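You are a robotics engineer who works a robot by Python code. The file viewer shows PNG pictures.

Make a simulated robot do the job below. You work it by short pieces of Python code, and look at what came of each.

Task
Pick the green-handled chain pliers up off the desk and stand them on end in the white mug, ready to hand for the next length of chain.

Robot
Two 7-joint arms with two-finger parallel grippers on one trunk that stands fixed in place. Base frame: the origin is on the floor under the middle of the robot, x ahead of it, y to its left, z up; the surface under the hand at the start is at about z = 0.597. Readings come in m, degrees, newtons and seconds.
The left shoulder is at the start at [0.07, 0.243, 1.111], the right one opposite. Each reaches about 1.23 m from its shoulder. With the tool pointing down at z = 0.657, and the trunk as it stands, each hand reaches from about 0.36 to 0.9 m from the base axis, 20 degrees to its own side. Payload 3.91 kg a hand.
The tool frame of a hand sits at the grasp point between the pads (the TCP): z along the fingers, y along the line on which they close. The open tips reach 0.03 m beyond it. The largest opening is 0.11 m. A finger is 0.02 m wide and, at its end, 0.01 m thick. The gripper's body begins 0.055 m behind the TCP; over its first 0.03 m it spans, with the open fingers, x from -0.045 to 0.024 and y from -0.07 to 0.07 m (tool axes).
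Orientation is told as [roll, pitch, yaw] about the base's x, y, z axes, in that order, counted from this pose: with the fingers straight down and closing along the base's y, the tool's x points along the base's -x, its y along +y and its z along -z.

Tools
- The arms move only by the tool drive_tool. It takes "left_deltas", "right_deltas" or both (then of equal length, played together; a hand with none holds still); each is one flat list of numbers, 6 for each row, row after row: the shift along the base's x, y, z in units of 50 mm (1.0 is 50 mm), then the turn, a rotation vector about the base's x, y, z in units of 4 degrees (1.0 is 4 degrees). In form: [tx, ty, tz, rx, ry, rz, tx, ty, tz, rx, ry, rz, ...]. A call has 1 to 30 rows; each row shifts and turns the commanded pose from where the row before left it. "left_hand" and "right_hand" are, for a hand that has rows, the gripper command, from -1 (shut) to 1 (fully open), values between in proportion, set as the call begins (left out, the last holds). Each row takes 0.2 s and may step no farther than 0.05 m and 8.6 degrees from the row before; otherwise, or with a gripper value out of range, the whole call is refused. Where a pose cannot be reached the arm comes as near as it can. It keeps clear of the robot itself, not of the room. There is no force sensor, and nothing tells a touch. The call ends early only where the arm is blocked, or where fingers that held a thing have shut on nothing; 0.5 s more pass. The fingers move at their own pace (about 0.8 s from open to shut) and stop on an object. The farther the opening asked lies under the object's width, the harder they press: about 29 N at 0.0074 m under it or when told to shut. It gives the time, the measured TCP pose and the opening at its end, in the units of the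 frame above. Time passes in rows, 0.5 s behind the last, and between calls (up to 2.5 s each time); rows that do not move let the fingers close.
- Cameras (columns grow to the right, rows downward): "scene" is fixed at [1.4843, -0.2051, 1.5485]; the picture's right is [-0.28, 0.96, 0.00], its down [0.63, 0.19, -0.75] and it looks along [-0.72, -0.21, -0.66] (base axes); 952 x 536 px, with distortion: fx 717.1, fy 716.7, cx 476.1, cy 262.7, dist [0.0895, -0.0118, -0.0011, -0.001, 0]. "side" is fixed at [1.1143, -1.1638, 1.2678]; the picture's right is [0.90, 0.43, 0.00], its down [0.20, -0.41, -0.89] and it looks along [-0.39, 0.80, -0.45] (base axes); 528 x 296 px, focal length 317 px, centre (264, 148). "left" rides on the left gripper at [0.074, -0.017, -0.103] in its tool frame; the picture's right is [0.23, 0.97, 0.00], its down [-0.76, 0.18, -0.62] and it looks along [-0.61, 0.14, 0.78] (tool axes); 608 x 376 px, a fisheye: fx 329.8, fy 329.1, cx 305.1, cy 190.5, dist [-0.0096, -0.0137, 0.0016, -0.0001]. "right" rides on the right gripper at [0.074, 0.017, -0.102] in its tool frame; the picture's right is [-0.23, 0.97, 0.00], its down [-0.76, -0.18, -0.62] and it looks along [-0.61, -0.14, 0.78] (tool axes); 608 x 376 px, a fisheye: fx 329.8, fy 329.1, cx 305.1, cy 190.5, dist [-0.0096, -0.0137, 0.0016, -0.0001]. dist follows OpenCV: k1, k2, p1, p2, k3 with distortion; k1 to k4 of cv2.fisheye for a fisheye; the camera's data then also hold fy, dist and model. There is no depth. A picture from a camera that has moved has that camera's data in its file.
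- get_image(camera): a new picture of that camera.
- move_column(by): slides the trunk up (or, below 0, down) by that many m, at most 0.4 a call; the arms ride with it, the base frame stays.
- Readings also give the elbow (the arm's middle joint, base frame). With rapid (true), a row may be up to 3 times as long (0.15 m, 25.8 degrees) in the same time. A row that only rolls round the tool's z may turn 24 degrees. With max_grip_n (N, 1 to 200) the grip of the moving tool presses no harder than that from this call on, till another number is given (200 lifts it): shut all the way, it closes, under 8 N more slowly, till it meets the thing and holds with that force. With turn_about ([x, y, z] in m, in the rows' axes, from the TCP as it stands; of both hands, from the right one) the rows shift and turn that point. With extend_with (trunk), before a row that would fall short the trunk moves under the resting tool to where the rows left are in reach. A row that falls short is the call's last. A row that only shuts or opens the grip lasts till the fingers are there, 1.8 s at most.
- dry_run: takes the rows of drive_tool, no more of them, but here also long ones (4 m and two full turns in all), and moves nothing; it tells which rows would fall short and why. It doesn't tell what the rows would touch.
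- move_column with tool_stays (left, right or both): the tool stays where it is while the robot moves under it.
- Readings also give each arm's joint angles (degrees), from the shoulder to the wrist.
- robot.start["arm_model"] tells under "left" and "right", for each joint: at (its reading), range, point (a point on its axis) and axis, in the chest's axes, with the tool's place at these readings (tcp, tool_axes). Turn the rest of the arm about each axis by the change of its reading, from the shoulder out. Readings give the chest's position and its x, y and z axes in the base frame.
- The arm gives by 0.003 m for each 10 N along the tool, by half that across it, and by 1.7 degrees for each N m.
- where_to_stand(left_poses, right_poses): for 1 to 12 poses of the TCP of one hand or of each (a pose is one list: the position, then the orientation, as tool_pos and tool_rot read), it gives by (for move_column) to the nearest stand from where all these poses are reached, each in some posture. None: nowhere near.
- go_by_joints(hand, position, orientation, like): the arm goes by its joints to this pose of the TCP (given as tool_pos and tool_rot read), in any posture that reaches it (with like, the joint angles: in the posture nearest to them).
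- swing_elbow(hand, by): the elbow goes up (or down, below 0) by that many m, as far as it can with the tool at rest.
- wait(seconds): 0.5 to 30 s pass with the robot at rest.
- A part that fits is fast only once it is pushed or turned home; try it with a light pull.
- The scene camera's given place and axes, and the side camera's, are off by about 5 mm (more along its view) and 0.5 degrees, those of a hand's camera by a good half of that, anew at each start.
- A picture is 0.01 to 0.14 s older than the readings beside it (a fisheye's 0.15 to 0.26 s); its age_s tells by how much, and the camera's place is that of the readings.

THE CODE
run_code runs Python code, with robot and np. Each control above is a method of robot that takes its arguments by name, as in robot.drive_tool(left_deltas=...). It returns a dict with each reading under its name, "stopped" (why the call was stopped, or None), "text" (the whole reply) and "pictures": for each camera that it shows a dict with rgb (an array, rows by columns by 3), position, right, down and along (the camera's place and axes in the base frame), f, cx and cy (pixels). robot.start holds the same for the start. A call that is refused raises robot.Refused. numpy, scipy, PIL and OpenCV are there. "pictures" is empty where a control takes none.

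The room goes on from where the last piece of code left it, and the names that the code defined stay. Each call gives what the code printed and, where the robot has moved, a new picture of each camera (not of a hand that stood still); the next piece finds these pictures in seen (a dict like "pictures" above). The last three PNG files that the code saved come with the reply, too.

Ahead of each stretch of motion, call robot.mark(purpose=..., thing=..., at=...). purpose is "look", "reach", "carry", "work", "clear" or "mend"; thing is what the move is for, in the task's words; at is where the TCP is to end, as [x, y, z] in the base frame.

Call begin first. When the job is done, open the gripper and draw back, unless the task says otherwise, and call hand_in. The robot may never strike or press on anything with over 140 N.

Request:
begin()

```text
The code runs in /workdir/runs/start0.
time_s: 0.0
left_tool_pos: [0.8895, -0.1003, 1.0706]
left_tool_rot: [0.1, -0.1, 0.1]
left_width: 0.1098
left_joint angles: [93.8, 11.0, -77.9, 71.1, -90.9, 103.0, -119.7]
left_elbow: [0.6052, 0.31, 1.1578]
right_tool_pos: [0.6104, -0.6339, 1.082]
right_tool_rot: [0.0, 0.0, 0.0]
right_width: 0.1102
right_joint angles: [-3.3, 106.7, 8.9, 107.3, 107.1, -89.7, 19.1]
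right_elbow: [0.1155, -0.7584, 1.2674]
trunk travel left (down, up): [-0.556, 0.384]
chest position: [0.0098, -0.0044, 1.1103]
chest axes: [[1.0, -0.0002, -0.009], [0.0002, 1.0, 0.0047], [0.009, -0.0047, 0.9999]]
at 0 s; pictures: scene, right, left, side
```

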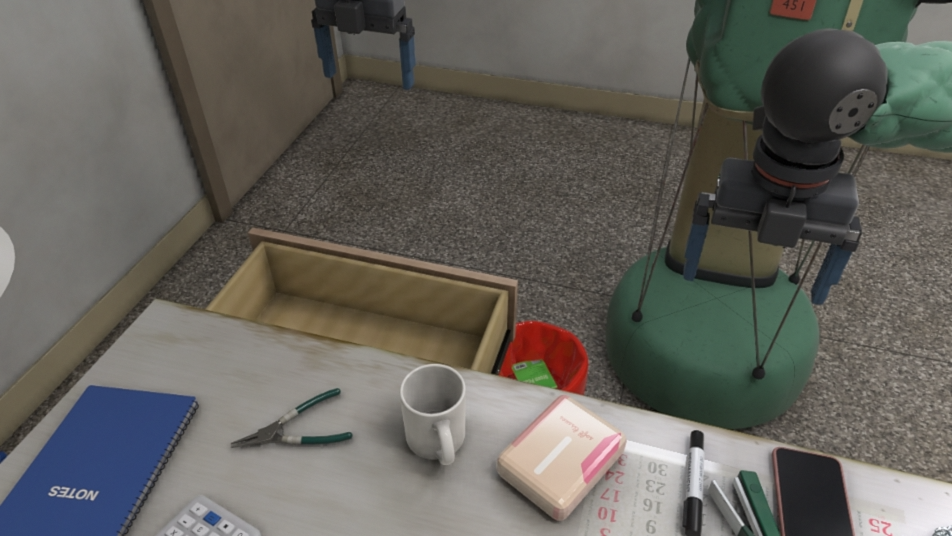

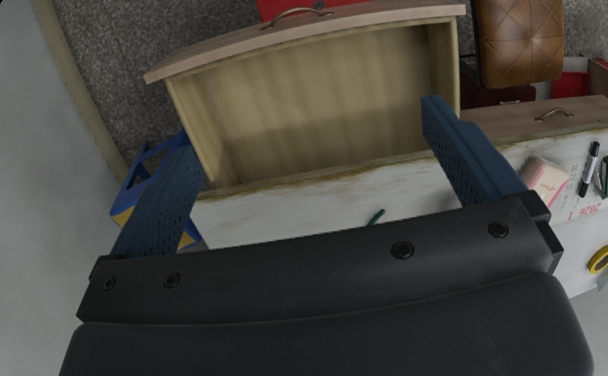

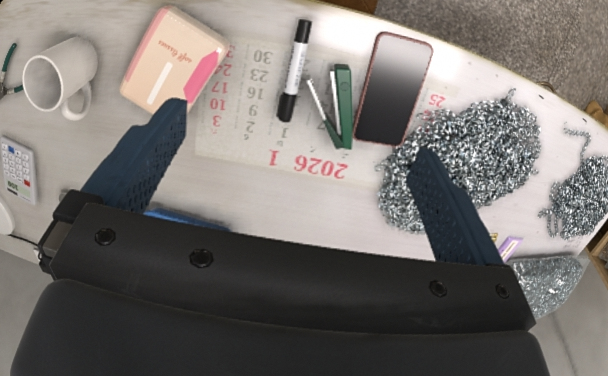

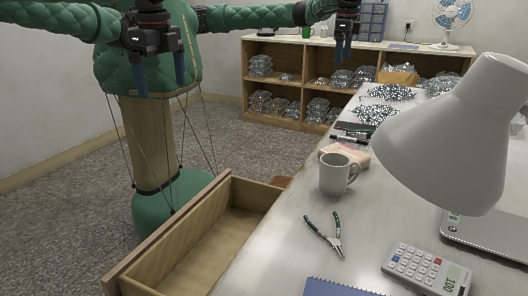

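```python
import cv2, json
from PIL import Image
S=robot.start
print(S.keys())
print(S['arm_model'])
P=S['pictures']
for k,v in P.items():
    print(k,{a:(b if a!='rgb' else b.shape) for a,b in v.items()})
def crop(img,x0,y0,x1,y1,s,name):
    im=Image.fromarray(img[y0:y1,x0:x1]).resize(((x1-x0)*s,(y1-y0)*s),Image.BICUBIC); im.save(name)
crop(P['scene']['rgb'],210,340,490,490,5,'a.png')
crop(P['side']['rgb'],280,130,400,280,7,'b.png')
crop(P['left']['rgb'],0,10,130,150,7,'c.png')
```

```text
dict_keys(['stopped', 'text', 'time_s', 'left_tool_pos', 'left_tool_rot', 'left_width', 'left_joint angles', 'left_elbow', 'right_tool_pos', 'right_tool_rot', 'right_width', 'right_joint angles', 'right_elbow', 'trunk travel left (down, up)', 'chest position', 'chest axes', 'pictures', 'arm_model'])
{'left': {'at': [93.84, 11.03, -77.85, 71.11, -90.91, 103.0, -119.67], 'range': [[-66.0, 170.0], [-23.0, 147.0], [-147.0, 147.0], [2.0, 144.0], [-164.0, 164.0], [-115.0, 115.0], [-172.0, 172.0]], 'point': [[0.06, 0.1611, 0.0005], [0.06, 0.2477, 0.0001], [0.2188, 0.2788, 0.0121], [0.5956, 0.3158, 0.0484], [0.7044, 0.1991, 0.0866], [0.8667, -0.0877, 0.168], [0.8677, -0.0881, 0.1131]], 'axis': [[0.0, -1.0, 0.0047], [-0.0759, 0.0047, 0.9971], [-0.9787, -0.1917, -0.0736], [0.1143, -0.2111, -0.9708], [-0.4782, 0.8448, -0.24], [0.8688, 0.495, 0.011], [-0.0172, 0.0081, 0.9998]], 'slides': [False, False, False, False, False, False, False], 'tcp': [0.87, -0.0892, -0.0219], 'tool_axes': [[-0.9999, 0.0001, -0.0172], [0.0002, 1.0, -0.0081], [0.0172, -0.0081, -0.9998]]}, 'right': {'at': [-3.32, 106.74, 8.92, 107.32, 107.15, -89.65, 19.12], 'range': [[-66.0, 170.0], [-23.0, 147.0], [-147.0, 147.0], [2.0, 144.0], [-164.0, 164.0], [-115.0, 115.0], [-172.0, 172.0]], 'point': [[0.06, -0.1506, 0.002], [0.06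, -0.2373, 0.0024], [0.0623, -0.3924, 0.0498], [0.1045, -0.7527, 0.1642], [0.2669, -0.7338, 0.1769], [0.5876, -0.6225, 0.1797], [0.5886, -0.623, 0.1247]], 'axis': [[0.0, -1.0, 0.0047], [-0.9988, 0.0003, 0.049], [0.0141, -0.9562, 0.2923], [-0.1084, 0.2891, 0.9511], [0.9447, 0.3277, 0.0081], [0.3276, -0.9447, 0.0145], [0.0181, -0.0091, -0.9998]], 'slides': [False, False, False, False, False, False, False], 'tcp': [0.5911, -0.6242, -0.0103], 'tool_axes': [[-0.9998, -0.0002, -0.0181], [-0.0001, 1.0, -0.0091], [0.0181, -0.0091, -0.9998]]}}
scene {'position': array([ 1.4843, -0.2051,  1.5485]), 'right': array([-0.2842,  0.9588,  0.    ]), 'down': array([ 0.6337,  0.1879, -0.7504]), 'along': array([-0.7195, -0.2133, -0.661 ]), 'f': 717.1, 'cx': 476.1, 'cy': 262.7, 'fy': 716.7, 'dist': array([ 0.0895, -0.0118, -0.0011, -0.001 ,  0.    ]), 'model': 'radial', 'age_s': 0.076, 'rgb': (536, 952, 3)}
right {'position': array([ 0.5367, -0.6149,  1.1859]), 'right': array([0.2281, 0.9736, 0.0011]), 'down': array([ 0.7608, -0.1789,  0.6239]), 'along': array([ 0.6077, -0.1414, -0.7815]), 'f': 329.8, 'cx': 305.1, 'cy': 190.5, 'fy': 329.1, 'dist': array([-0.0096, -0.0137,  0.0016, -0.0001]), 'model': 'fisheye', 'age_s': 0.256, 'rgb': (376, 608, 3)}
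left {'position': array([ 0.8172, -0.1161,  1.1732]), 'right': array([-0.2263,  0.974 ,  0.001 ]), 'down': array([0.7616, 0.1762, 0.6236]), 'along': array([ 0.6073,  0.1419, -0.7817]), 'f': 329.8, 'cx': 305.1, 'cy': 190.5, 'fy': 329.1, 'dist': array([-0.0096, -0.0137,  0.0016, -0.0001]), 'model': 'fisheye', 'age_s': 0.158, 'rgb': (376, 608, 3)}
side {'position': array([ 1.1143, -1.1638,  1.2678]), 'right': array([0.9011, 0.4337, 0.    ]), 'down': array([ 0.1967, -0.4086, -0.8913]), 'along': array([-0.3866,  0.8031, -0.4535]), 'f': 316.8, 'cx': 264.0, 'cy': 148.0, 'age_s': 0.07, 'rgb': (296, 528, 3)}
at 0 s; pictures: a.png, b.png, c.png
```

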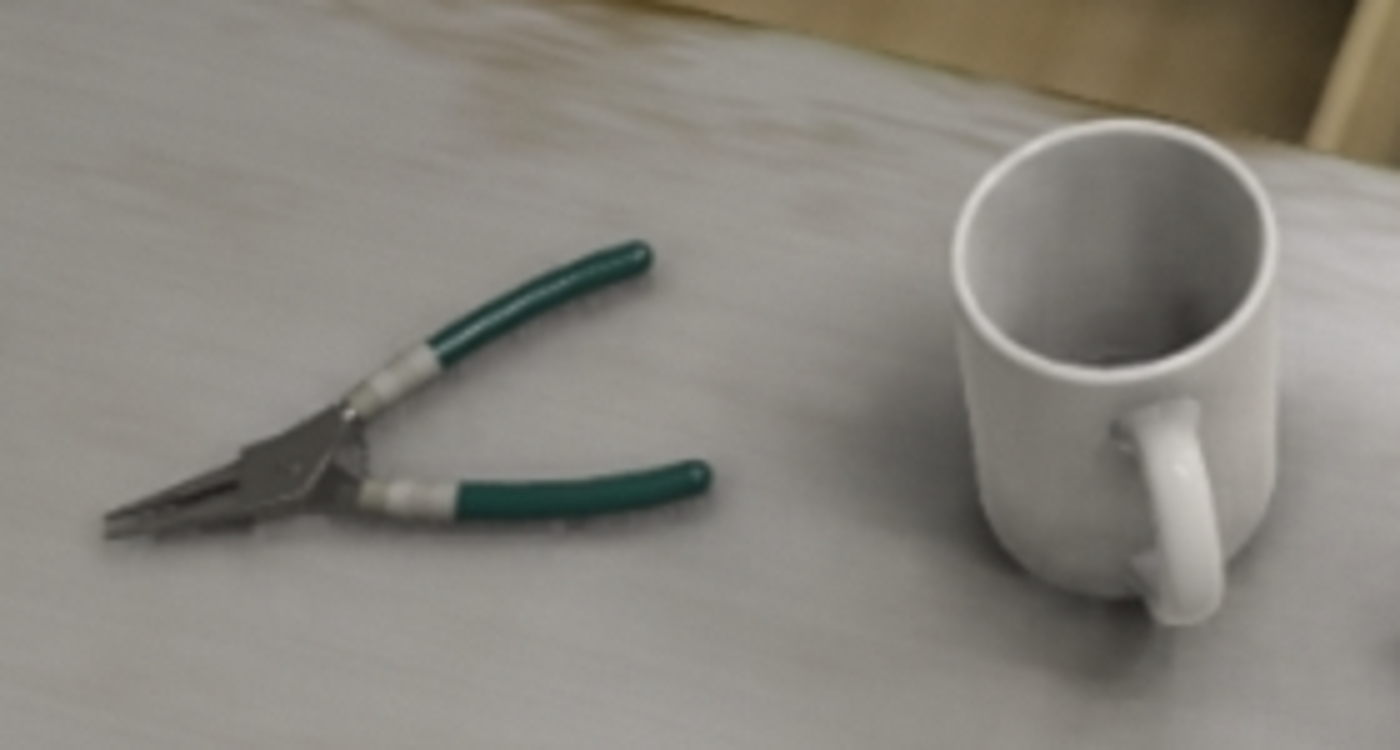

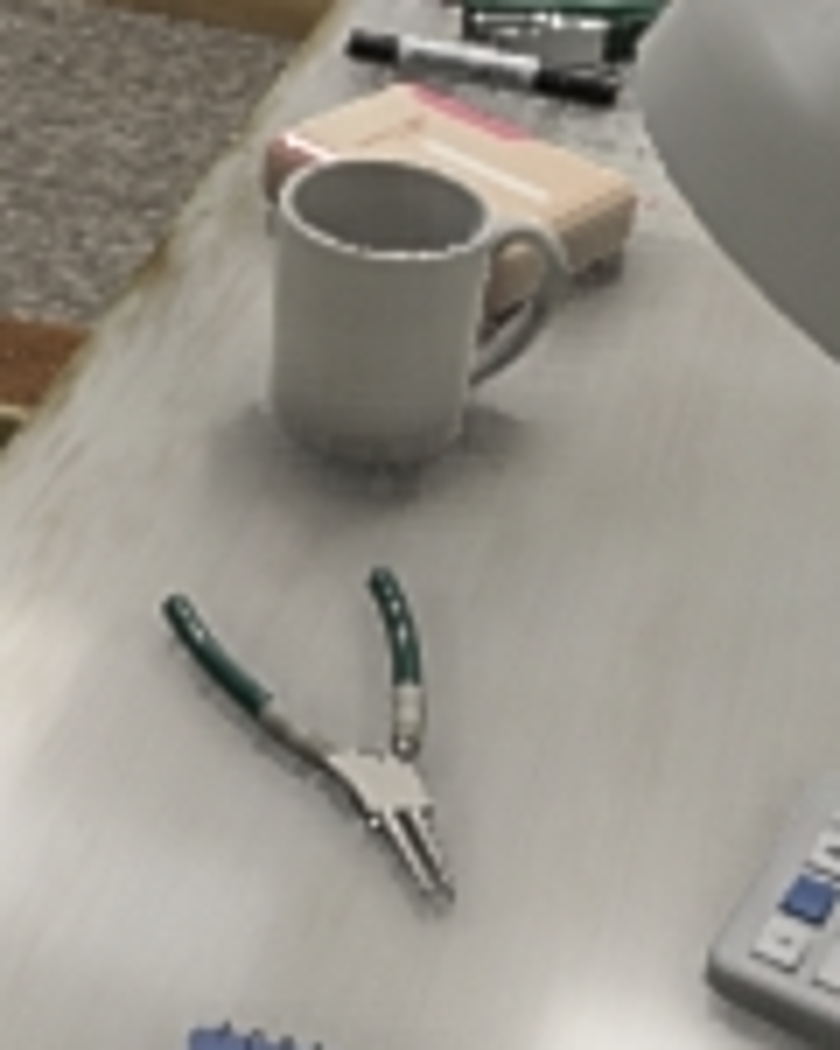

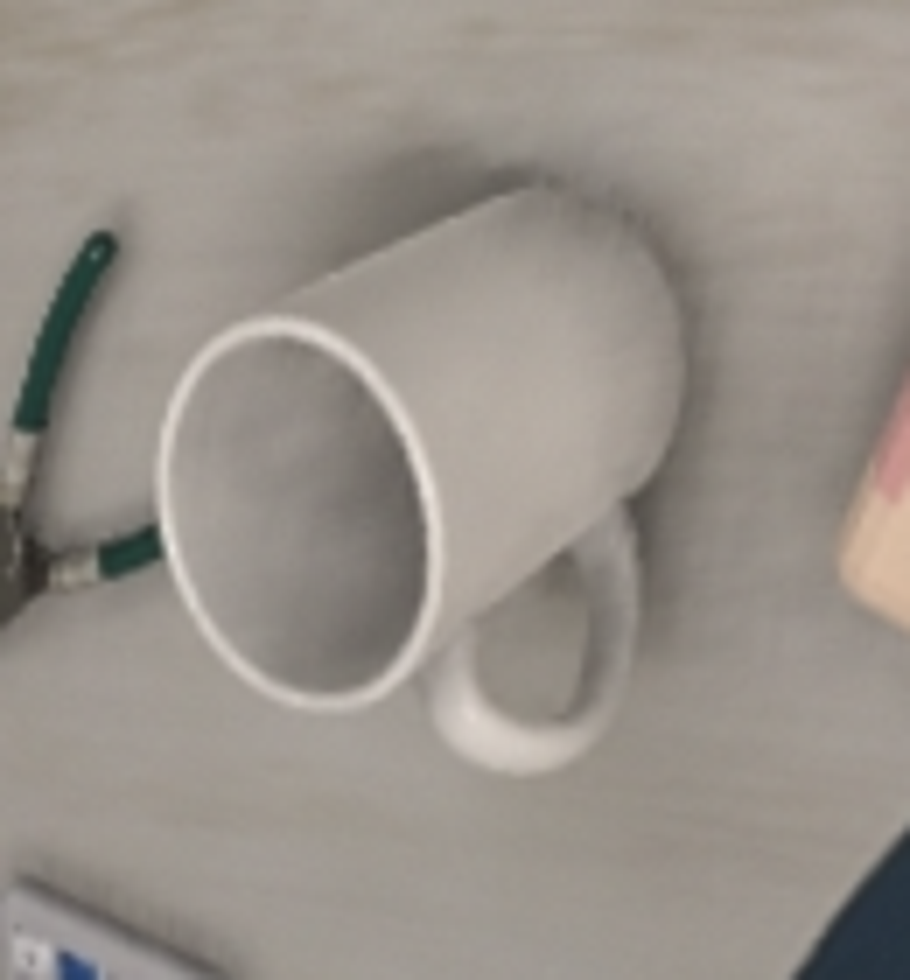

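```python
from scipy.optimize import least_squares
from scipy.spatial.transform import Rotation as Rot
np.set_printoptions(precision=4,suppress=True)
def K(c): return np.array([[c['f'],0,c['cx']],[0,c.get('fy',c['f']),c['cy']],[0,0,1.]])
def Rm(c): return np.array([c['right'],c['down'],c['along']])
def ray(c,u,v):
    p=np.array([[[u,v]]],float)
    if c.get('model')=='fisheye': q=cv2.fisheye.undistortPoints(p,K(c),np.array(c['dist'],float))[0,0]
    elif 'dist' in c: q=cv2.undistortPoints(p,K(c),np.array(c['dist'],float))[0,0]
    else: q=np.array([(u-c['cx'])/c['f'],(v-c['cy'])/c['f']])
    d=Rm(c).T@np.array([q[0],q[1],1]); return np.array(c['position']),d/np.linalg.norm(d)
def proj(c,X):
    X=np.atleast_2d(X).astype(float); Y=(X-c['position'])@Rm(c).T
    if c.get('model')=='fisheye': return cv2.fisheye.projectPoints(Y[None],np.zeros(3),np.zeros(3),K(c),np.array(c['dist'],float))[0][0]
    return cv2.projectPoints(Y,np.zeros(3),np.zeros(3),K(c),np.array(c.get('dist',np.zeros(5)),float))[0][:,0]
def onz(c,u,v,z):
    o,d=ray(c,u,v); return o+d*(z-o[2])/d[2]
def tri(obs):
    A=np.zeros((3,3));b=np.zeros(3);rs=[]
    for c,u,v in obs:
        o,d=ray(c,u,v);M=np.eye(3)-np.outer(d,d);A+=M;b+=M@o;rs.append((M,o))
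    X=np.linalg.solve(A,b);return X,np.array([np.linalg.norm(M@(X-o)) for M,o in rs])
sc=lambda x,y:(P['scene'],210+(x+.5)/5-.5,340+(y+.5)/5-.5)
sd=lambda x,y:(P['side'],280+(x+.5)/7-.5,130+(y+.5)/7-.5)
lf=lambda x,y:(P['left'],0+(x+.5)/7-.5,10+(y+.5)/7-.5)
pts={'hA':[sc(640,256),sd(175,605),lf(102,245)],'hB':[sc(697,476),sd(381,578)],'tip':[sc(108,526),sd(443,898)],
'gA':[sc(434,355),sd(264,709),lf(30,430)],'gB':[sc(458,501),sd(407,685),lf(100,563)],'piv':[sc(291,468),sd(385,785)]}
for k,o in pts.items():
    print(k,*tri(o), '2cam',tri(o[:2])[0])
crop(P['right']['rgb'],340,180,420,240,10,'a.png')
crop(P['side']['rgb'],0,0,528,296,3,'b.png')
```

```text
hA [ 0.9404 -0.565   0.7684] [0.0024 0.0038 0.0034] 2cam [ 0.9375 -0.5641  0.7651]
hB [ 0.9992 -0.5191  0.766 ] [0.0018 0.0018] 2cam [ 0.9992 -0.5191  0.766 ]
tip [ 1.0532 -0.6564  0.7642] [0.0011 0.0011] 2cam [ 1.0532 -0.6564  0.7642]
gA [ 0.9861 -0.6025  0.7692] [0.0023 0.0057 0.0052] 2cam [ 0.9822 -0.6022  0.7651]
gB [ 1.0243 -0.5752  0.7713] [0.0039 0.0037 0.0031] 2cam [ 1.0227 -0.5736  0.7677]
piv [ 1.0262 -0.6199  0.7662] [0.0013 0.0013] 2cam [ 1.0262 -0.6199  0.7662]
at 0 s; pictures: a.png, b.png
```

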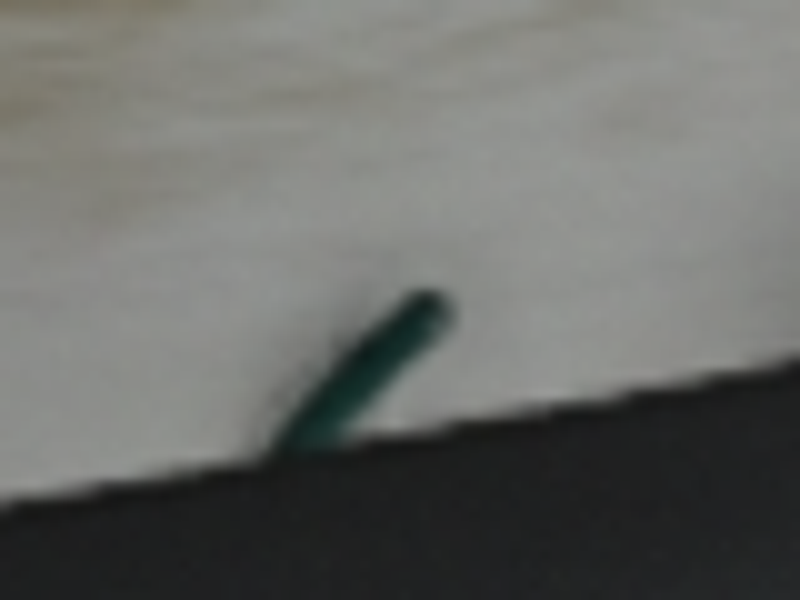

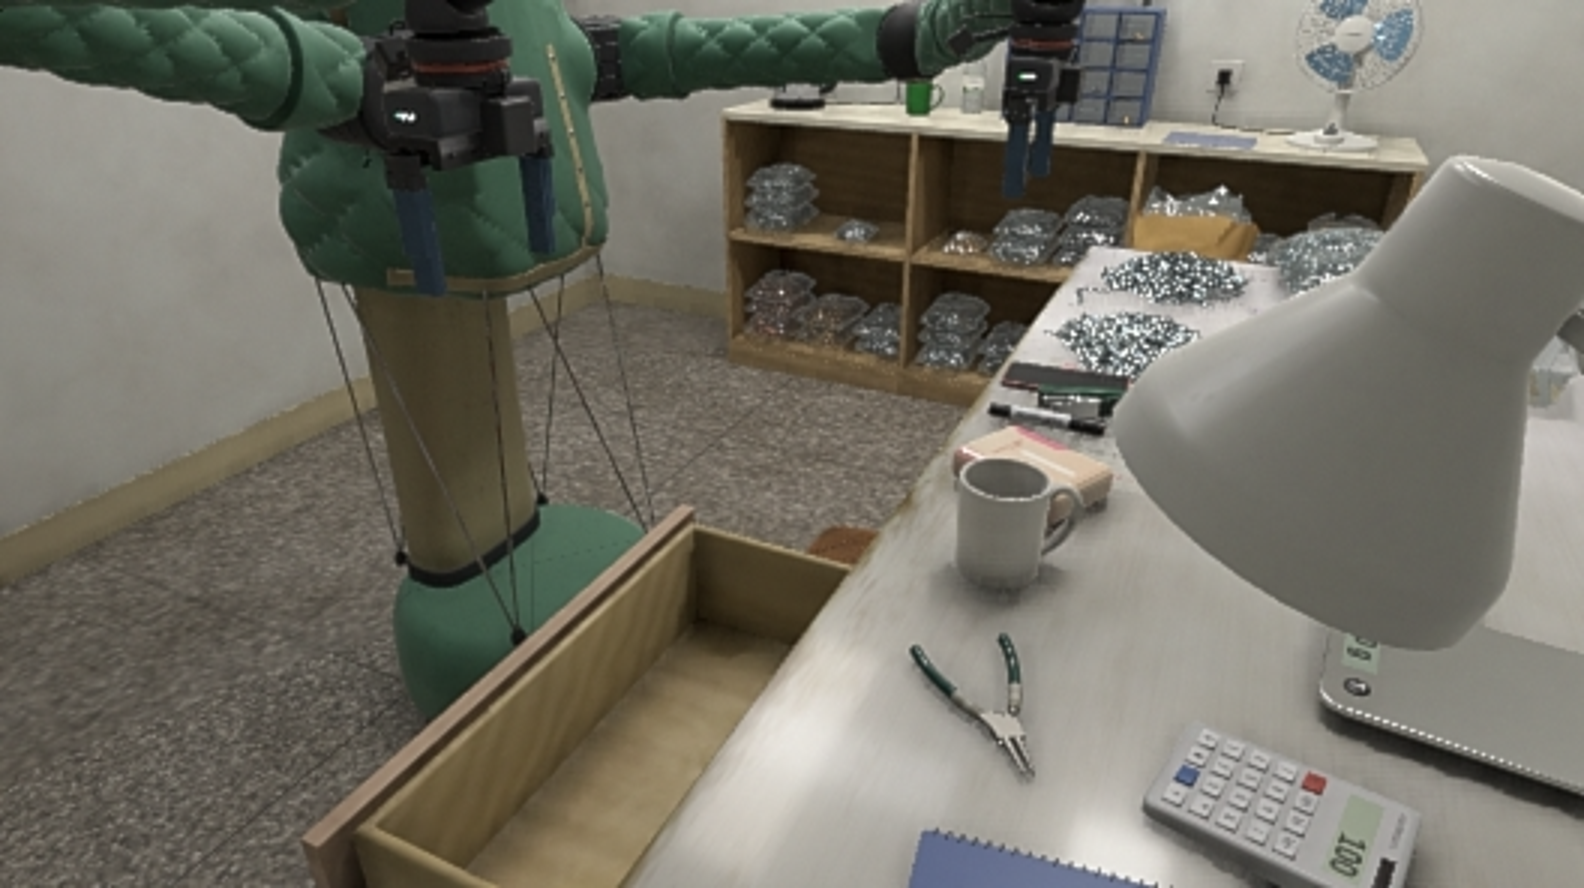

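```python
rt=lambda x,y:(P['right'],340+(x+.5)/10-.5,180+(y+.5)/10-.5)
print(tri(pts['hA']+[rt(428,312)]), tri([pts['hA'][2],rt(428,312)]))
rim={'scene':[sc(*p) for p in [(1125,125),(957,255),(1271,240),(1105,376),(1000,170),(1230,160),(1230,325),(990,330)]],
'side':[sd(*p) for p in [(281,198),(491,217),(375,157),(390,258),(320,165),(460,182),(315,240),(460,248)]],
'left':[lf(*p) for p in [(272,324),(164,480),(435,540),(330,703),(195,365),(385,400),(215,635),(410,655)]]}
def fitrim(obs):
    def f(p): return [np.linalg.norm(onz(*o,p[2])[:2]-p[:2])-p[3] for o in obs]
    r=least_squares(f,[0.97,-0.42,0.85,0.04]);return r.x,np.abs(r.fun).max()
print(fitrim(sum(rim.values(),[])))
print(fitrim(rim['scene']+rim['side']),fitrim(rim['scene']+rim['left']),fitrim(rim['left']+rim['side']))
print('lamp',tri([(P['scene'],14,258),(P['side'],385,125)]))
print('lamp',tri([(P['scene'],2,228),(P['side'],372,143)]))
o,d=ray(P['scene'],14,258)
for t in np.arange(.3,1.0,.1): X=o+d*t; print(X,proj(P['side'],X))
for n,u,v in [('deskedge',156,299),('deskedge',500,376),('deskedge',900,470),('notebook',197,398),('notebook',90,386),('calc',203,496),('tissue',497,462)]:
    print(n,onz(P['scene'],u,v,0.765))
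```

```text
(array([ 0.9399, -0.5667,  0.7671]), array([0.0033, 0.0032, 0.0043, 0.0033])) (array([ 0.9433, -0.57  ,  0.7639]), array([0.0022, 0.0022]))
(array([ 0.9672, -0.4156,  0.8589,  0.0381]), np.float64(0.005029539278404729))
(array([ 0.965 , -0.413 ,  0.8567,  0.0387]), np.float64(0.0037728601288048724)) (array([ 0.9697, -0.4143,  0.8603,  0.0374]), np.float64(0.0027026408553276413)) (array([ 0.9661, -0.4175,  0.8599,  0.0382]), np.float64(0.003893998531967091))
lamp (array([ 1.1005, -0.7597,  1.1041]), array([0.011, 0.011]))
lamp (array([ 1.0814, -0.7991,  1.1015]), array([0.0017, 0.0017]))
[ 1.3452 -0.4117  1.3813] [[ 629.3479 -100.2835]]
[ 1.2988 -0.4806  1.3256] [[588.8416 -58.7124]]
[ 1.2525 -0.5495  1.2699] [[546.0991 -14.8464]]
[ 1.2061 -0.6184  1.2141] [[500.93    31.5101]]
[ 1.1597 -0.6873  1.1584] [[453.1217  80.5751]]
[ 1.1134 -0.7561  1.1027] [[402.4358 132.5933]]
[ 1.067  -0.825   1.0469] [[348.6046 187.8396]]
deskedge [ 0.8525 -0.9053  0.765 ]
deskedge [ 0.8521 -0.3576  0.765 ]
deskedge [0.8509 0.1443 0.765 ]
notebook [ 1.0019 -0.7389  0.765 ]
notebook [ 1.0222 -0.8864  0.765 ]
calc [ 1.1264 -0.6495  0.765 ]
tissue [ 0.9858 -0.3255  0.765 ]
at 0 s; pictures: none, as the robot has not moved
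```

```python
def ortho(c,cen,hdir,z,half=0.1,n=800,grid=True):
    h=np.array([hdir[0],hdir[1],0.]);h/=np.linalg.norm(h);l=np.array([-h[1],h[0],0])
    s=(np.arange(n)-n/2)*2*half/n
    A,B=np.meshgrid(s,-s)
    X=np.array([cen[0],cen[1],z])+A[...,None]*h+B[...,None]*l
    uv=proj(c,X.reshape(-1,3)).reshape(n,n,2).astype(np.float32)
    im=cv2.remap(np.ascontiguousarray(c['rgb']),uv[...,0],uv[...,1],cv2.INTER_CUBIC)
    if grid:
        ov=im.copy()
        for g in np.arange(-half,half+1e-6,0.01):
            p=int(round(n/2+g*n/2/half));col=(255,0,0) if abs(g)<1e-6 else (255,255,0)
            cv2.line(ov,(p,0),(p,n),col,1);cv2.line(ov,(0,p),(n,p),col,1)
        im=cv2.addWeighted(im,.7,ov,.3,0)
    return im
h=np.array([0.595,-0.804,0])
Image.fromarray(np.hstack([ortho(P['scene'],(1.01,-0.6),h,0.766),ortho(P['side'],(1.01,-0.6),h,0.766)])).save('a.png')
crop(P['scene']['rgb'],660,130,890,320,5,'b.png')
crop(P['side']['rgb'],100,0,220,110,8,'c.png')
R0=np.diag([-1.,1,-1])
def Rof(rpy): return Rot.from_euler('xyz',rpy,degrees=True)
def rows(poses,p0,r0):
    out=[]
    for p,r in poses:
        out+=list((np.array(p)-p0)/0.05)+list((r*r0.inv()).as_rotvec(degrees=True)/4);p0=np.array(p);r0=r
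    return [float(x) for x in out]
def Rpy(yaw,pitch): return Rot.from_euler('z',yaw,degrees=True)*Rot.from_euler('y',pitch,degrees=True)
p0=np.array(S['right_tool_pos']);r0=Rof(S['right_tool_rot'])
for yw in (-90,-105,-120,-135):
    path=[((0.98,-0.557,0.87),Rpy(-53.5,0)),((0.98,-0.557,0.792),Rpy(-53.5,0)),((0.98,-0.557,0.87),Rpy(-53.5,0)),((0.96,-0.44,1.0),Rpy(yw,85)),((0.96,-0.44,0.89),Rpy(yw,85))]
    print(yw,robot.dry_run(right_deltas=rows(path,p0,r0))['text'])
```

```text
-90 right hand would fall short: row 1, 2, 3, 4, 5 (row 1: joint 1, 2 at its end (1 is at the shoulder); short by 0.014 m and 2.0 degrees; another posture of the arm reaches the last pose; with extend_with the robot looks for a place from which the rows are in reach)
-105 right hand would fall short: row 1, 2, 3, 4, 5 (row 1: joint 1, 2 at its end (1 is at the shoulder); short by 0.014 m and 2.0 degrees; another posture of the arm reaches the last pose; with extend_with the robot looks for a place from which the rows are in reach)
-120 right hand would fall short: row 1, 2, 3, 4, 5 (row 1: joint 1, 2 at its end (1 is at the shoulder); short by 0.014 m and 2.0 degrees; another posture of the arm reaches the last pose; with extend_with the robot looks for a place from which the rows are in reach)
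-135 right hand would fall short: row 1, 2, 3, 4, 5 (row 1: joint 1, 2 at its end (1 is at the shoulder); short by 0.014 m and 2.0 degrees; another posture of the arm reaches the last pose; with extend_with the robot looks for a place from which the rows are in reach)
at 0 s; pictures: scene, side, a.png, b.png, c.png
```

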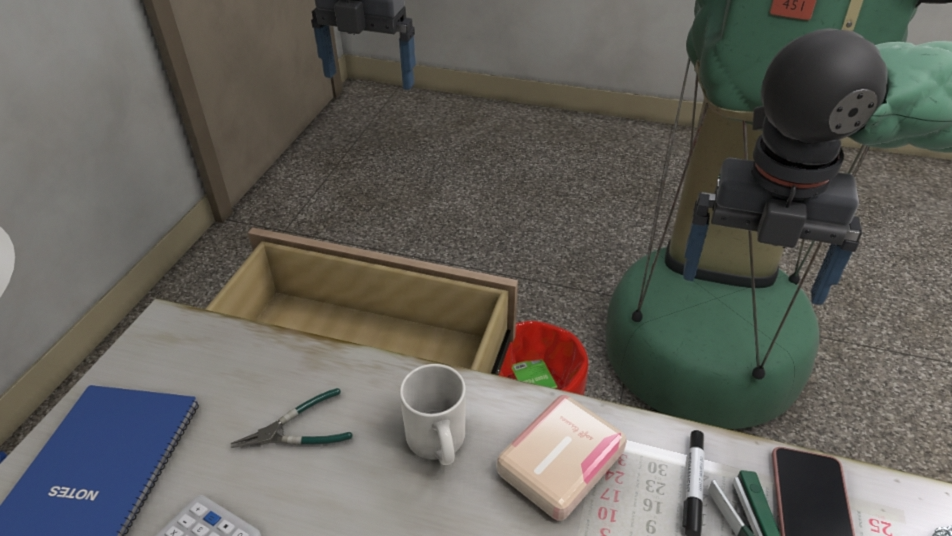

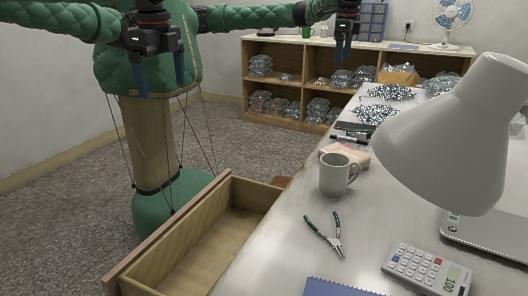

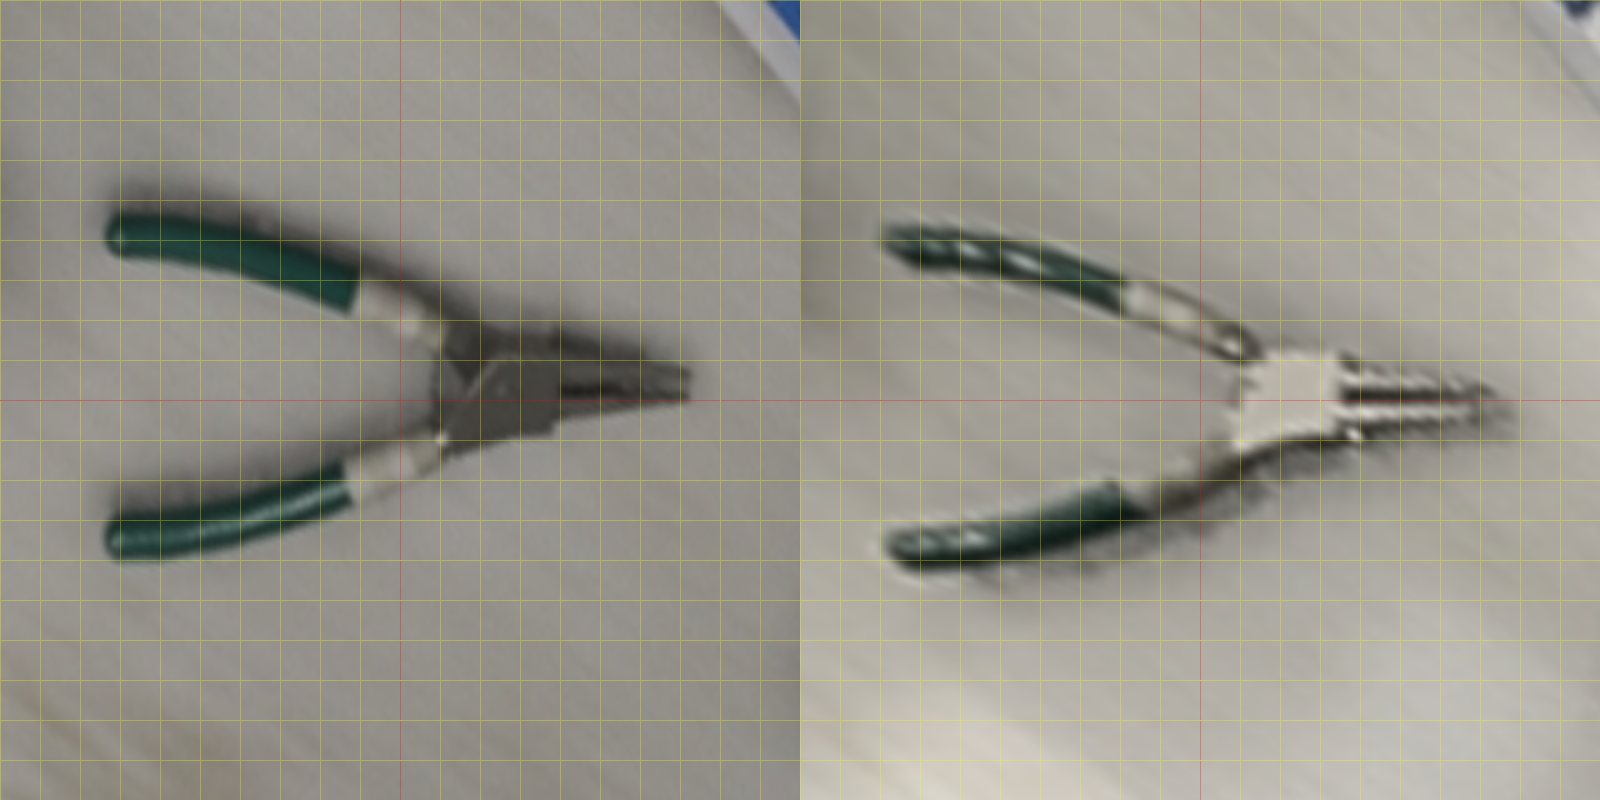

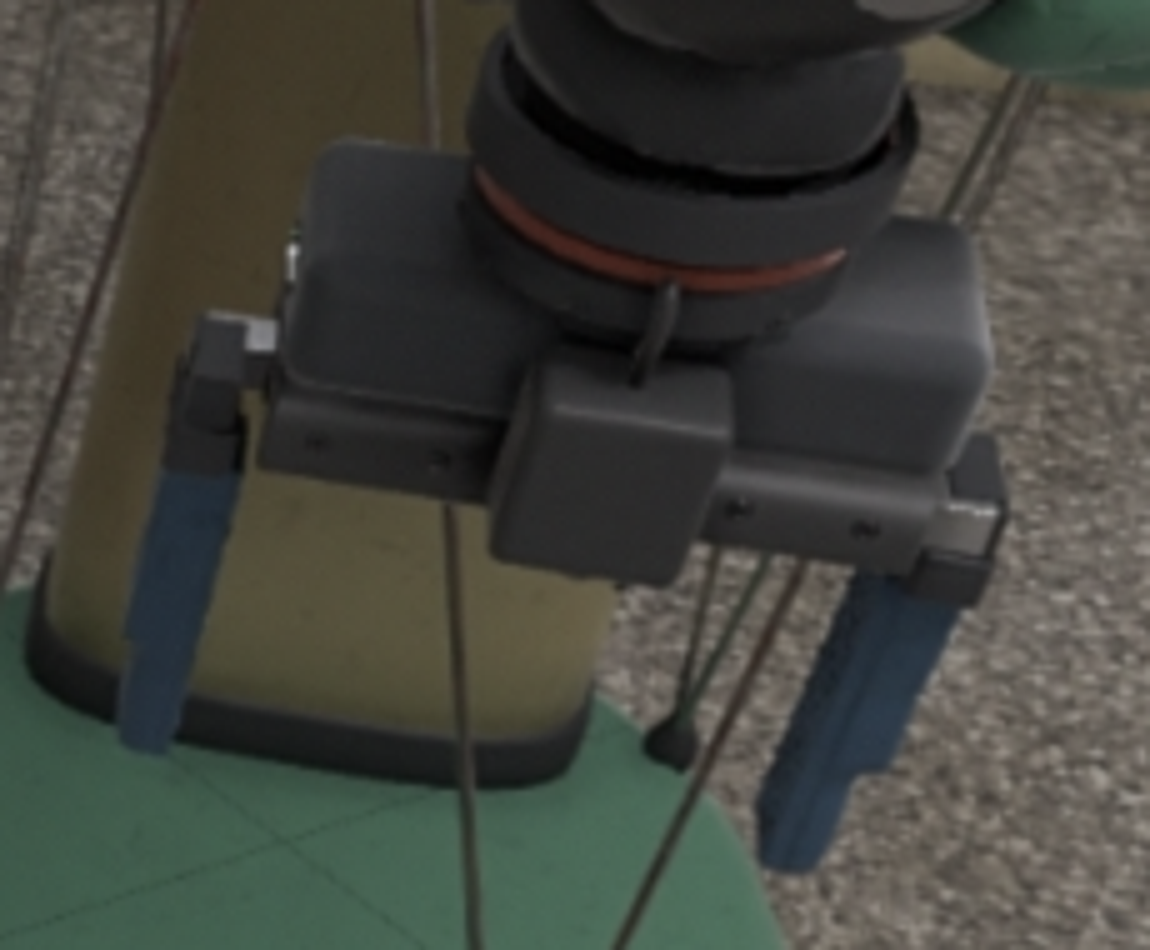

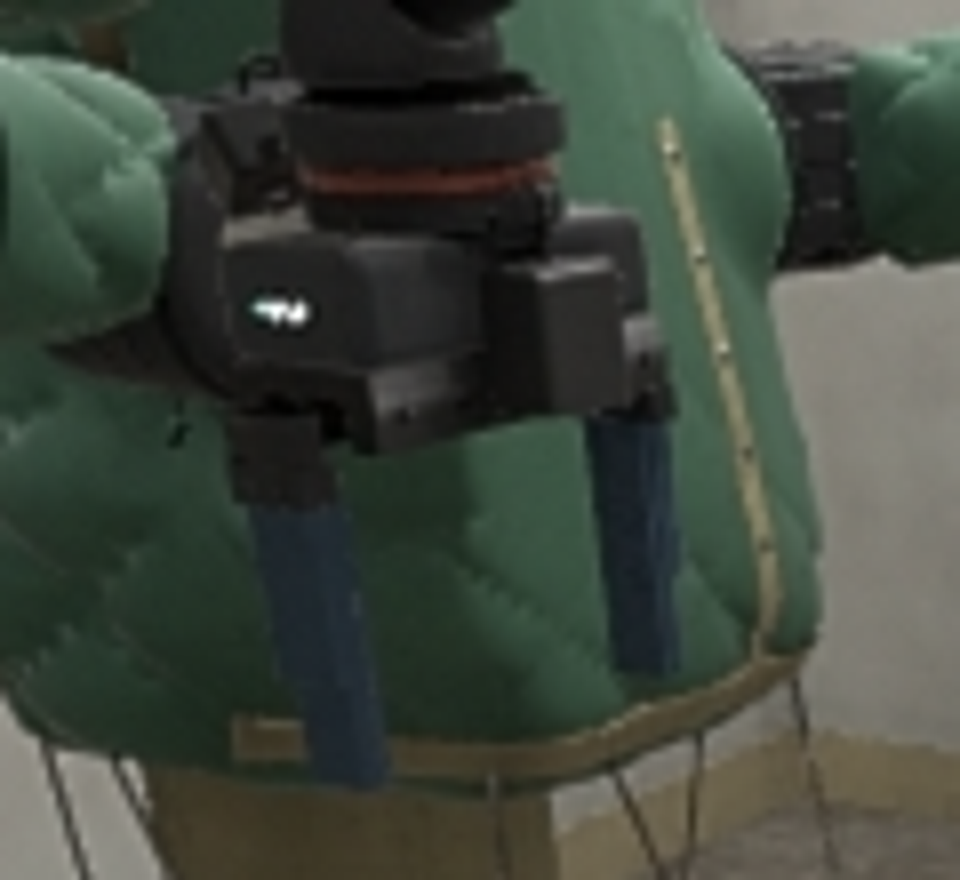

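```python
AM=S['arm_model']['right'];Cp=np.array(S['chest position']);Ca=np.array(S['chest axes']).T
lo,hi=np.array(AM['range']).T
def fk(q):
    R=np.eye(3);t=np.zeros(3);ps=[]
    for i in range(7):
        p=np.array(AM['point'][i]);a=np.array(AM['axis'][i]);a/=np.linalg.norm(a)
        ps.append(Cp+Ca@(R@p+t))
        Ri=Rot.from_rotvec(a*np.radians(q[i]-AM['at'][i])).as_matrix()
        t=t+R@(p-Ri@p);R=R@Ri
    return Cp+Ca@(R@np.array(AM['tcp'])+t),Rot.from_matrix(Ca@R@np.array(AM['tool_axes']).T@R0),np.array(ps)
q0=np.array(AM['at']);print(fk(q0)[0],fk(q0)[1].as_euler('xyz',degrees=True))
def ik(p,r,qs,w=1e-4):
    def f(q):
        a,b,_=fk(q);return np.r_[(a-p)*10,(b*r.inv()).as_rotvec()*3,(q-qs)*w]
    s=least_squares(f,np.clip(qs,lo+1,hi-1),bounds=(lo,hi));return s.x,np.abs(s.fun[:6]).max()
for seed in ([90,45,-90,45,90,-90,0],[70,40,-60,45,140,-90,0],[100,40,-110,45,-150,-80,0],[100,40,-110,45,30,80,170],[60,45,-50,45,120,-90,0]):
    q=np.array(seed,float);print(seed)
    for p,r in [((0.98,-0.55,0.87),Rpy(-53.5,0)),((0.98,-0.55,0.792),Rpy(-53.5,0)),((0.97,-0.5,0.95),Rpy(-80,40)),((0.96,-0.44,1.0),Rpy(-110,83)),((0.96,-0.44,0.89),Rpy(-110,83))]:
        q,e=ik(np.array(p),r,q);print('  ',q.round(0),round(e,4),fk(q)[2][3],fk(q)[2][5])
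```

```text
[ 0.6007 -0.6287  1.0917] [-0.2522 -0.5214 -0.0018]
[90, 45, -90, 45, 90, -90, 0]
   [ 87.  44. -90.  54.  90. -87.  63.] 0.0 [ 0.482  -0.593   1.0888] [ 0.9799 -0.55    1.06  ]
   [ 82.  43. -91.  51.  89. -82.  62.] 0.0 [ 0.4858 -0.5846  1.0543] [ 0.9799 -0.55    0.982 ]
   [ 84.  42. -76.  43. 120. -99.  84.] 0.0 [ 0.4927 -0.5789  1.0751] [ 0.9912 -0.6203  1.0956]
   [ 66.  53. -59.  66. 152. -63. 100.] 0.0 [ 0.3975 -0.656   0.9895] [ 0.8955 -0.6172  1.0232]
   [ 60.  51. -58.  62. 153. -63.  91.] 0.0 [ 0.3964 -0.6407  0.9439] [ 0.8955 -0.6172  0.9132]
[70, 40, -60, 45, 140, -90, 0]
   [ 85.  44. -86.  54.  87. -88.  63.] 0.0 [ 0.4815 -0.5928  1.0787] [ 0.9799 -0.55    1.06  ]
   [ 81.  43. -87.  51.  87. -83.  62.] 0.0 [ 0.4845 -0.5844  1.0446] [ 0.9799 -0.55    0.982 ]
   [  83.   42.  -72.   43.  117. -100.   84.] 0.0 [ 0.4933 -0.5772  1.0668] [ 0.9912 -0.6203  1.0956]
   [ 64.  52. -54.  66. 148. -63. 101.] 0.0 [ 0.3982 -0.6513  0.9761] [ 0.8955 -0.6172  1.0232]
   [ 58.  50. -54.  62. 150. -64.  93.] 0.0 [ 0.3955 -0.6358  0.9309] [ 0.8955 -0.6172  0.9132]
[100, 40, -110, 45, -150, -80, 0]
   [  82.   27. -147.    2. -164.  -88.   22.] 2.2312 [ 0.5505 -0.4702  1.0086] [ 0.9885 -0.7078  0.9606]
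   [  77.   27. -147.    2. -164.  -81.   18.] 2.0332 [ 0.5421 -0.4664  0.9686] [ 0.9763 -0.7007  0.8841]
   [  88.   24. -147.    2. -164. -112.   66.] 0.7119 [ 0.5698 -0.4447  1.0602] [ 1.022  -0.6594  1.0589]
   [  85.   25. -130.    2. -145. -104.   83.] 0.8528 [ 0.5684 -0.4419  1.0398] [ 1.0157 -0.6649  1.0099]
   [  77.   24. -129.    2. -143. -101.   77.] 0.7237 [ 0.5565 -0.4384  0.9762] [ 0.9975 -0.6587  0.8886]
[100, 40, -110, 45, 30, 80, 170]
   [  87.   24. -147.    2.  -23.   91.  172.] 1.9828 [ 0.5687 -0.4453  1.0524] [ 1.0206 -0.6606  1.044 ]
   [  82.   24. -147.    2.  -18.   84.  172.] 1.8872 [ 0.5603 -0.4474  1.0066] [ 1.0086 -0.6646  0.9565]
   [  88.   26. -147.    2.  -14.  115.  172.] 3.0413 [ 0.5649 -0.4572  1.0633] [ 1.0116 -0.6832  1.0648]
   [ 61.  51. -49.  66. 144. -65. 103.] 0.0 [ 0.3996 -0.6444  0.9598] [ 0.8955 -0.6172  1.0232]
   [ 55.  49. -48.  62. 145. -65.  95.] 0.0 [ 0.395  -0.6286  0.9152] [ 0.8955 -0.6172  0.9132]
[60, 45, -50, 45, 120, -90, 0]
   [ 78.  43. -69.  54.  76. -94.  62.] 0.0 [ 0.4813 -0.5859  1.0336] [ 0.9799 -0.55    1.06  ]
   [ 73.  42. -70.  51.  75. -89.  61.] 0.0 [ 0.4805 -0.5779  1.001 ] [ 0.9799 -0.55    0.982 ]
   [  76.   40.  -55.   43.  104. -105.   86.] 0.0 [ 0.4981 -0.5638  1.0298] [ 0.9912 -0.6203  1.0956]
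   [ 55.  45. -32.  66. 130. -70. 110.] 0.0 [ 0.4082 -0.6136  0.9085] [ 0.8955 -0.6172  1.0232]
   [ 49.  43. -31.  62. 131. -70. 101.] 0.0 [ 0.3975 -0.5973  0.8661] [ 0.8955 -0.6172  0.9132]
at 0 s; pictures: none, as the robot has not moved
```

```python
hov=np.array([0.965,-0.555,0.94])
q1,e=ik(hov,Rpy(-53.5,0),np.array([90,45,-95,50,95,-88,60.]));print(q1,e)
for s in np.linspace(0,1,11):
    a,b,ps=fk(q0+(q1-q0)*s);print(round(s,1),a,b.as_euler('xyz',degrees=True).round(0),'el',ps[3],'wr',ps[5])
print(robot.where_to_stand(right_poses=[[0.98,-0.55,0.792,0,0,-53.5],[*hov,0,0,-53.5],[0.96,-0.44,1.0,0,83,-110],[0.96,-0.44,0.89,0,83,-110]])['text'])
```

```text
[ 93.62    46.6261 -94.9295  57.274   93.3334 -89.4031  64.0031] 2.5432489425547544e-06
0.0 [ 0.6007 -0.6287  1.0917] [-0. -1. -0.] el [ 0.1156 -0.7579  1.27  ] wr [ 0.5989 -0.6279  1.2818]
0.1 [ 0.5974 -0.6909  1.0547] [  5.  -1. -12.] el [ 0.0955 -0.7732  1.2144] wr [ 0.5907 -0.7067  1.2439]
0.2 [ 0.6032 -0.7312  1.0045] [ 10.   1. -21.] el [ 0.0944 -0.7813  1.1566] wr [ 0.5934 -0.7633  1.1916]
0.3 [ 0.6222 -0.7483  0.9489] [ 14.   4. -29.] el [ 0.112  -0.782   1.1024] wr [ 0.6115 -0.7949  1.1328]
0.4 [ 0.655  -0.7438  0.8964] [ 16.   8. -34.] el [ 0.1465 -0.7756  1.0571] wr [ 0.646  -0.8018  1.0771]
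0.5 [ 0.6995 -0.7215  0.8543] [ 16.  11. -38.] el [ 0.1945 -0.7622  1.0252] wr [ 0.6945 -0.7863  1.0329]
0.6 [ 0.7519 -0.6872  0.8284] [ 15.  14. -41.] el [ 0.2517 -0.7422  1.01  ] wr [ 0.7522 -0.753   1.0067]
0.7 [ 0.8081 -0.6475  0.8221] [ 12.  14. -44.] el [ 0.3128 -0.7163  1.0135] wr [ 0.8132 -0.7075  1.0024]
0.8 [ 0.8643 -0.609   0.8375] [  8.  12. -47.] el [ 0.3725 -0.6851  1.0361] wr [ 0.872  -0.6558  1.0215]
0.9 [ 0.9175 -0.577   0.8762] [  4.   7. -50.] el [ 0.4256 -0.6492  1.0768] wr [ 0.9239 -0.6036  1.0643]
1.0 [ 0.965 -0.555  0.94 ] [ -0.   0. -53.] el [ 0.4673 -0.6095  1.133 ] wr [ 0.9649 -0.555   1.13  ]
by: -0.1
at 0 s; pictures: scene, side
```

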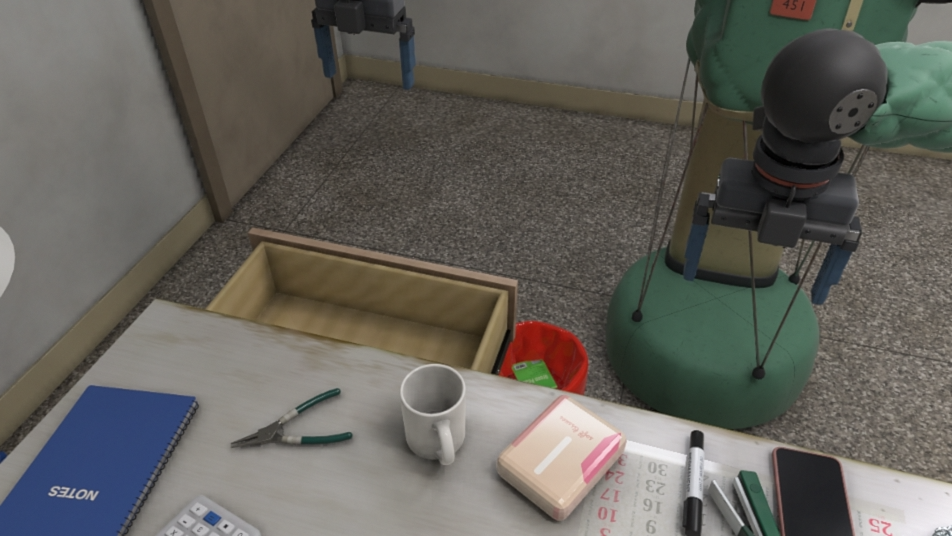

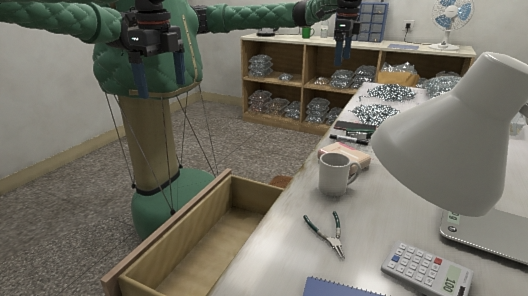

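```python
for ps in [[0.98,-0.55,0.792,0,0,-53.5],[0.975,-0.55,0.79,0,0,-53.5],[0.975,-0.55,0.79,0,-5,-53.5],[0.975,-0.55,0.79,0,-10,-53.5],[0.975,-0.55,0.84,0,0,-53.5],[*hov,0,0,-53.5],[0.96,-0.44,1.0,0,83,-110],[0.96,-0.44,0.89,0,83,-110],[0.96,-0.44,1.0,0,83,-90],[0.96,-0.44,0.89,0,83,-90],[0.96,-0.44,0.89,0,83,-130]]:
    print(np.round(ps,3),robot.where_to_stand(right_poses=[[float(x) for x in ps]])['text'])
for hv in ([0.965,-0.555,0.94],[0.94,-0.555,0.98],[0.975,-0.55,0.88]):
  for j3 in (-50,-65,-80,-95,-110):
    qq,e=ik(np.array(hv),Rpy(-53.5,0),np.array([90+(-j3-90)*.4,45,j3,55,93+(-j3-90)*.7,-88,60.]))
    T=np.array([fk(q0+(qq-q0)*s)[0] for s in np.linspace(0,1,21)])
    print(hv,qq.round(0),fk(qq)[2][3],'low',T[T[:,2].argmin()])
```

```text
[  0.98   -0.55    0.792   0.      0.    -53.5  ] by: 0.0
[  0.975  -0.55    0.79    0.      0.    -53.5  ] by: 0.0
[  0.975  -0.55    0.79    0.     -5.    -53.5  ] by: 0.0
[  0.975  -0.55    0.79    0.    -10.    -53.5  ] by: -0.1
[  0.975  -0.55    0.84    0.      0.    -53.5  ] by: 0.0
[  0.965  -0.555   0.94    0.      0.    -53.5  ] by: 0.0
[   0.96   -0.44    1.      0.     83.   -110.  ] by: 0.0
[   0.96   -0.44    0.89    0.     83.   -110.  ] by: -0.1
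[  0.96  -0.44   1.     0.    83.   -90.  ] by: 0.0
[  0.96  -0.44   0.89   0.    83.   -90.  ] by: -0.1
[   0.96   -0.44    0.89    0.     83.   -130.  ] by: -0.1
[0.965, -0.555, 0.94] [  75.   43.  -55.   57.   67. -104.   61.] [ 0.4771 -0.5882  1.0227] low [ 0.8284 -0.6895  0.8695]
[0.965, -0.555, 0.94] [ 81.  45. -68.  57.  76. -99.  63.] [ 0.4716 -0.6019  1.0594] low [ 0.8015 -0.6938  0.8561]
[0.965, -0.555, 0.94] [ 87.  47. -82.  57.  85. -94.  64.] [ 0.4683 -0.6089  1.0975] low [ 0.8046 -0.6718  0.8397]
[0.965, -0.555, 0.94] [ 94.  47. -96.  57.  94. -89.  64.] [ 0.4673 -0.6093  1.1361] low [ 0.8084 -0.6453  0.8205]
[0.965, -0.555, 0.94] [ 101.   46. -110.   57.  103.  -84.   63.] [ 0.4687 -0.6032  1.1747] low [ 0.7844 -0.633   0.7973]
[0.94, -0.555, 0.98] [  76.   46.  -54.   63.   68. -108.   64.] [ 0.4615 -0.6081  1.0327] low [ 0.7834 -0.7048  0.9037]
[0.94, -0.555, 0.98] [  82.   48.  -67.   63.   77. -102.   66.] [ 0.4537 -0.6223  1.0718] low [ 0.786  -0.688   0.8917]
[0.94, -0.555, 0.98] [ 89.  50. -81.  63.  86. -97.  66.] [ 0.4484 -0.6297  1.1119] low [ 0.763  -0.6869  0.877 ]
[0.94, -0.555, 0.98] [ 97.  50. -96.  63.  94. -92.  66.] [ 0.4454 -0.6304  1.1524] low [ 0.7683 -0.6618  0.8581]
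[0.94, -0.555, 0.98] [ 104.   49. -110.   63.  102.  -86.   66.] [ 0.4447 -0.6244  1.1935] low [ 0.7745 -0.6304  0.8362]
[0.975, -0.55, 0.88] [  72.   42.  -55.   55.   66. -100.   61.] [ 0.4802 -0.5777  0.9991] low [ 0.8336 -0.6891  0.8261]
[0.975, -0.55, 0.88] [ 78.  44. -69.  55.  75. -95.  62.] [ 0.4773 -0.5911  1.0352] low [ 0.8349 -0.6705  0.8131]
[0.975, -0.55, 0.88] [ 84.  45. -83.  55.  85. -90.  63.] [ 0.4766 -0.5978  1.0725] low [ 0.8367 -0.6487  0.7976]
[0.975, -0.55, 0.88] [ 90.  45. -97.  55.  94. -85.  63.] [ 0.4783 -0.598   1.1101] low [ 0.8101 -0.6431  0.7776]
[0.975, -0.55, 0.88] [  97.   44. -110.   55.  103.  -80.   63.] [ 0.4821 -0.5917  1.1473] low [ 0.8122 -0.6107  0.7547]
at 0 s; pictures: scene, side
```

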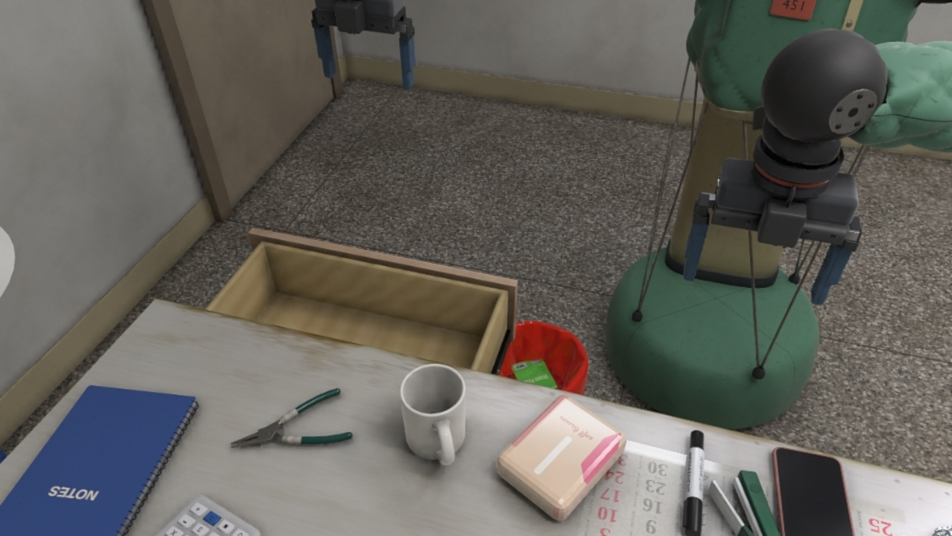

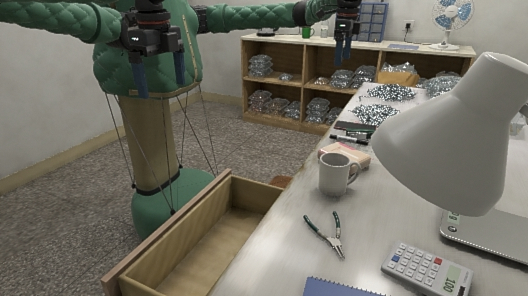

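```python
hov=[0.965,-0.548,0.94]
robot.mark(purpose="reach",thing="green-handled chain pliers",at=hov)
try:
    R=robot.go_by_joints(hand="right",position=hov,orientation=[0,0,-53.5],like=[81,45,-68,57,76,-99,63]);print(R['text'])
except robot.Refused as e: print('refused',e)
```

```text
time_s: 6.9
left_tool_pos: [0.8894, -0.1001, 1.0706]
left_tool_rot: [0.1, 0.0, 0.1]
left_width: 0.1098
left_joint angles: [94.0, 11.1, -77.8, 71.6, -90.8, 103.1, -119.2]
left_elbow: [0.6037, 0.3122, 1.1578]
right_tool_pos: [0.9651, -0.5477, 0.9395]
right_tool_rot: [0.0, 0.0, -53.5]
right_width: 0.1102
right_joint angles: [79.0, 46.2, -64.0, 61.3, 74.2, -101.3, 65.2]
right_elbow: [0.4654, -0.6093, 1.0525]
trunk travel left (down, up): [-0.556, 0.384]
chest position: [0.0137, -0.0052, 1.1095]
chest axes: [[0.9999, 0.0001, -0.0118], [0.0, 1.0, 0.0037], [0.0118, -0.0037, 0.9999]]
at 7 s; pictures: scene, right, side
```

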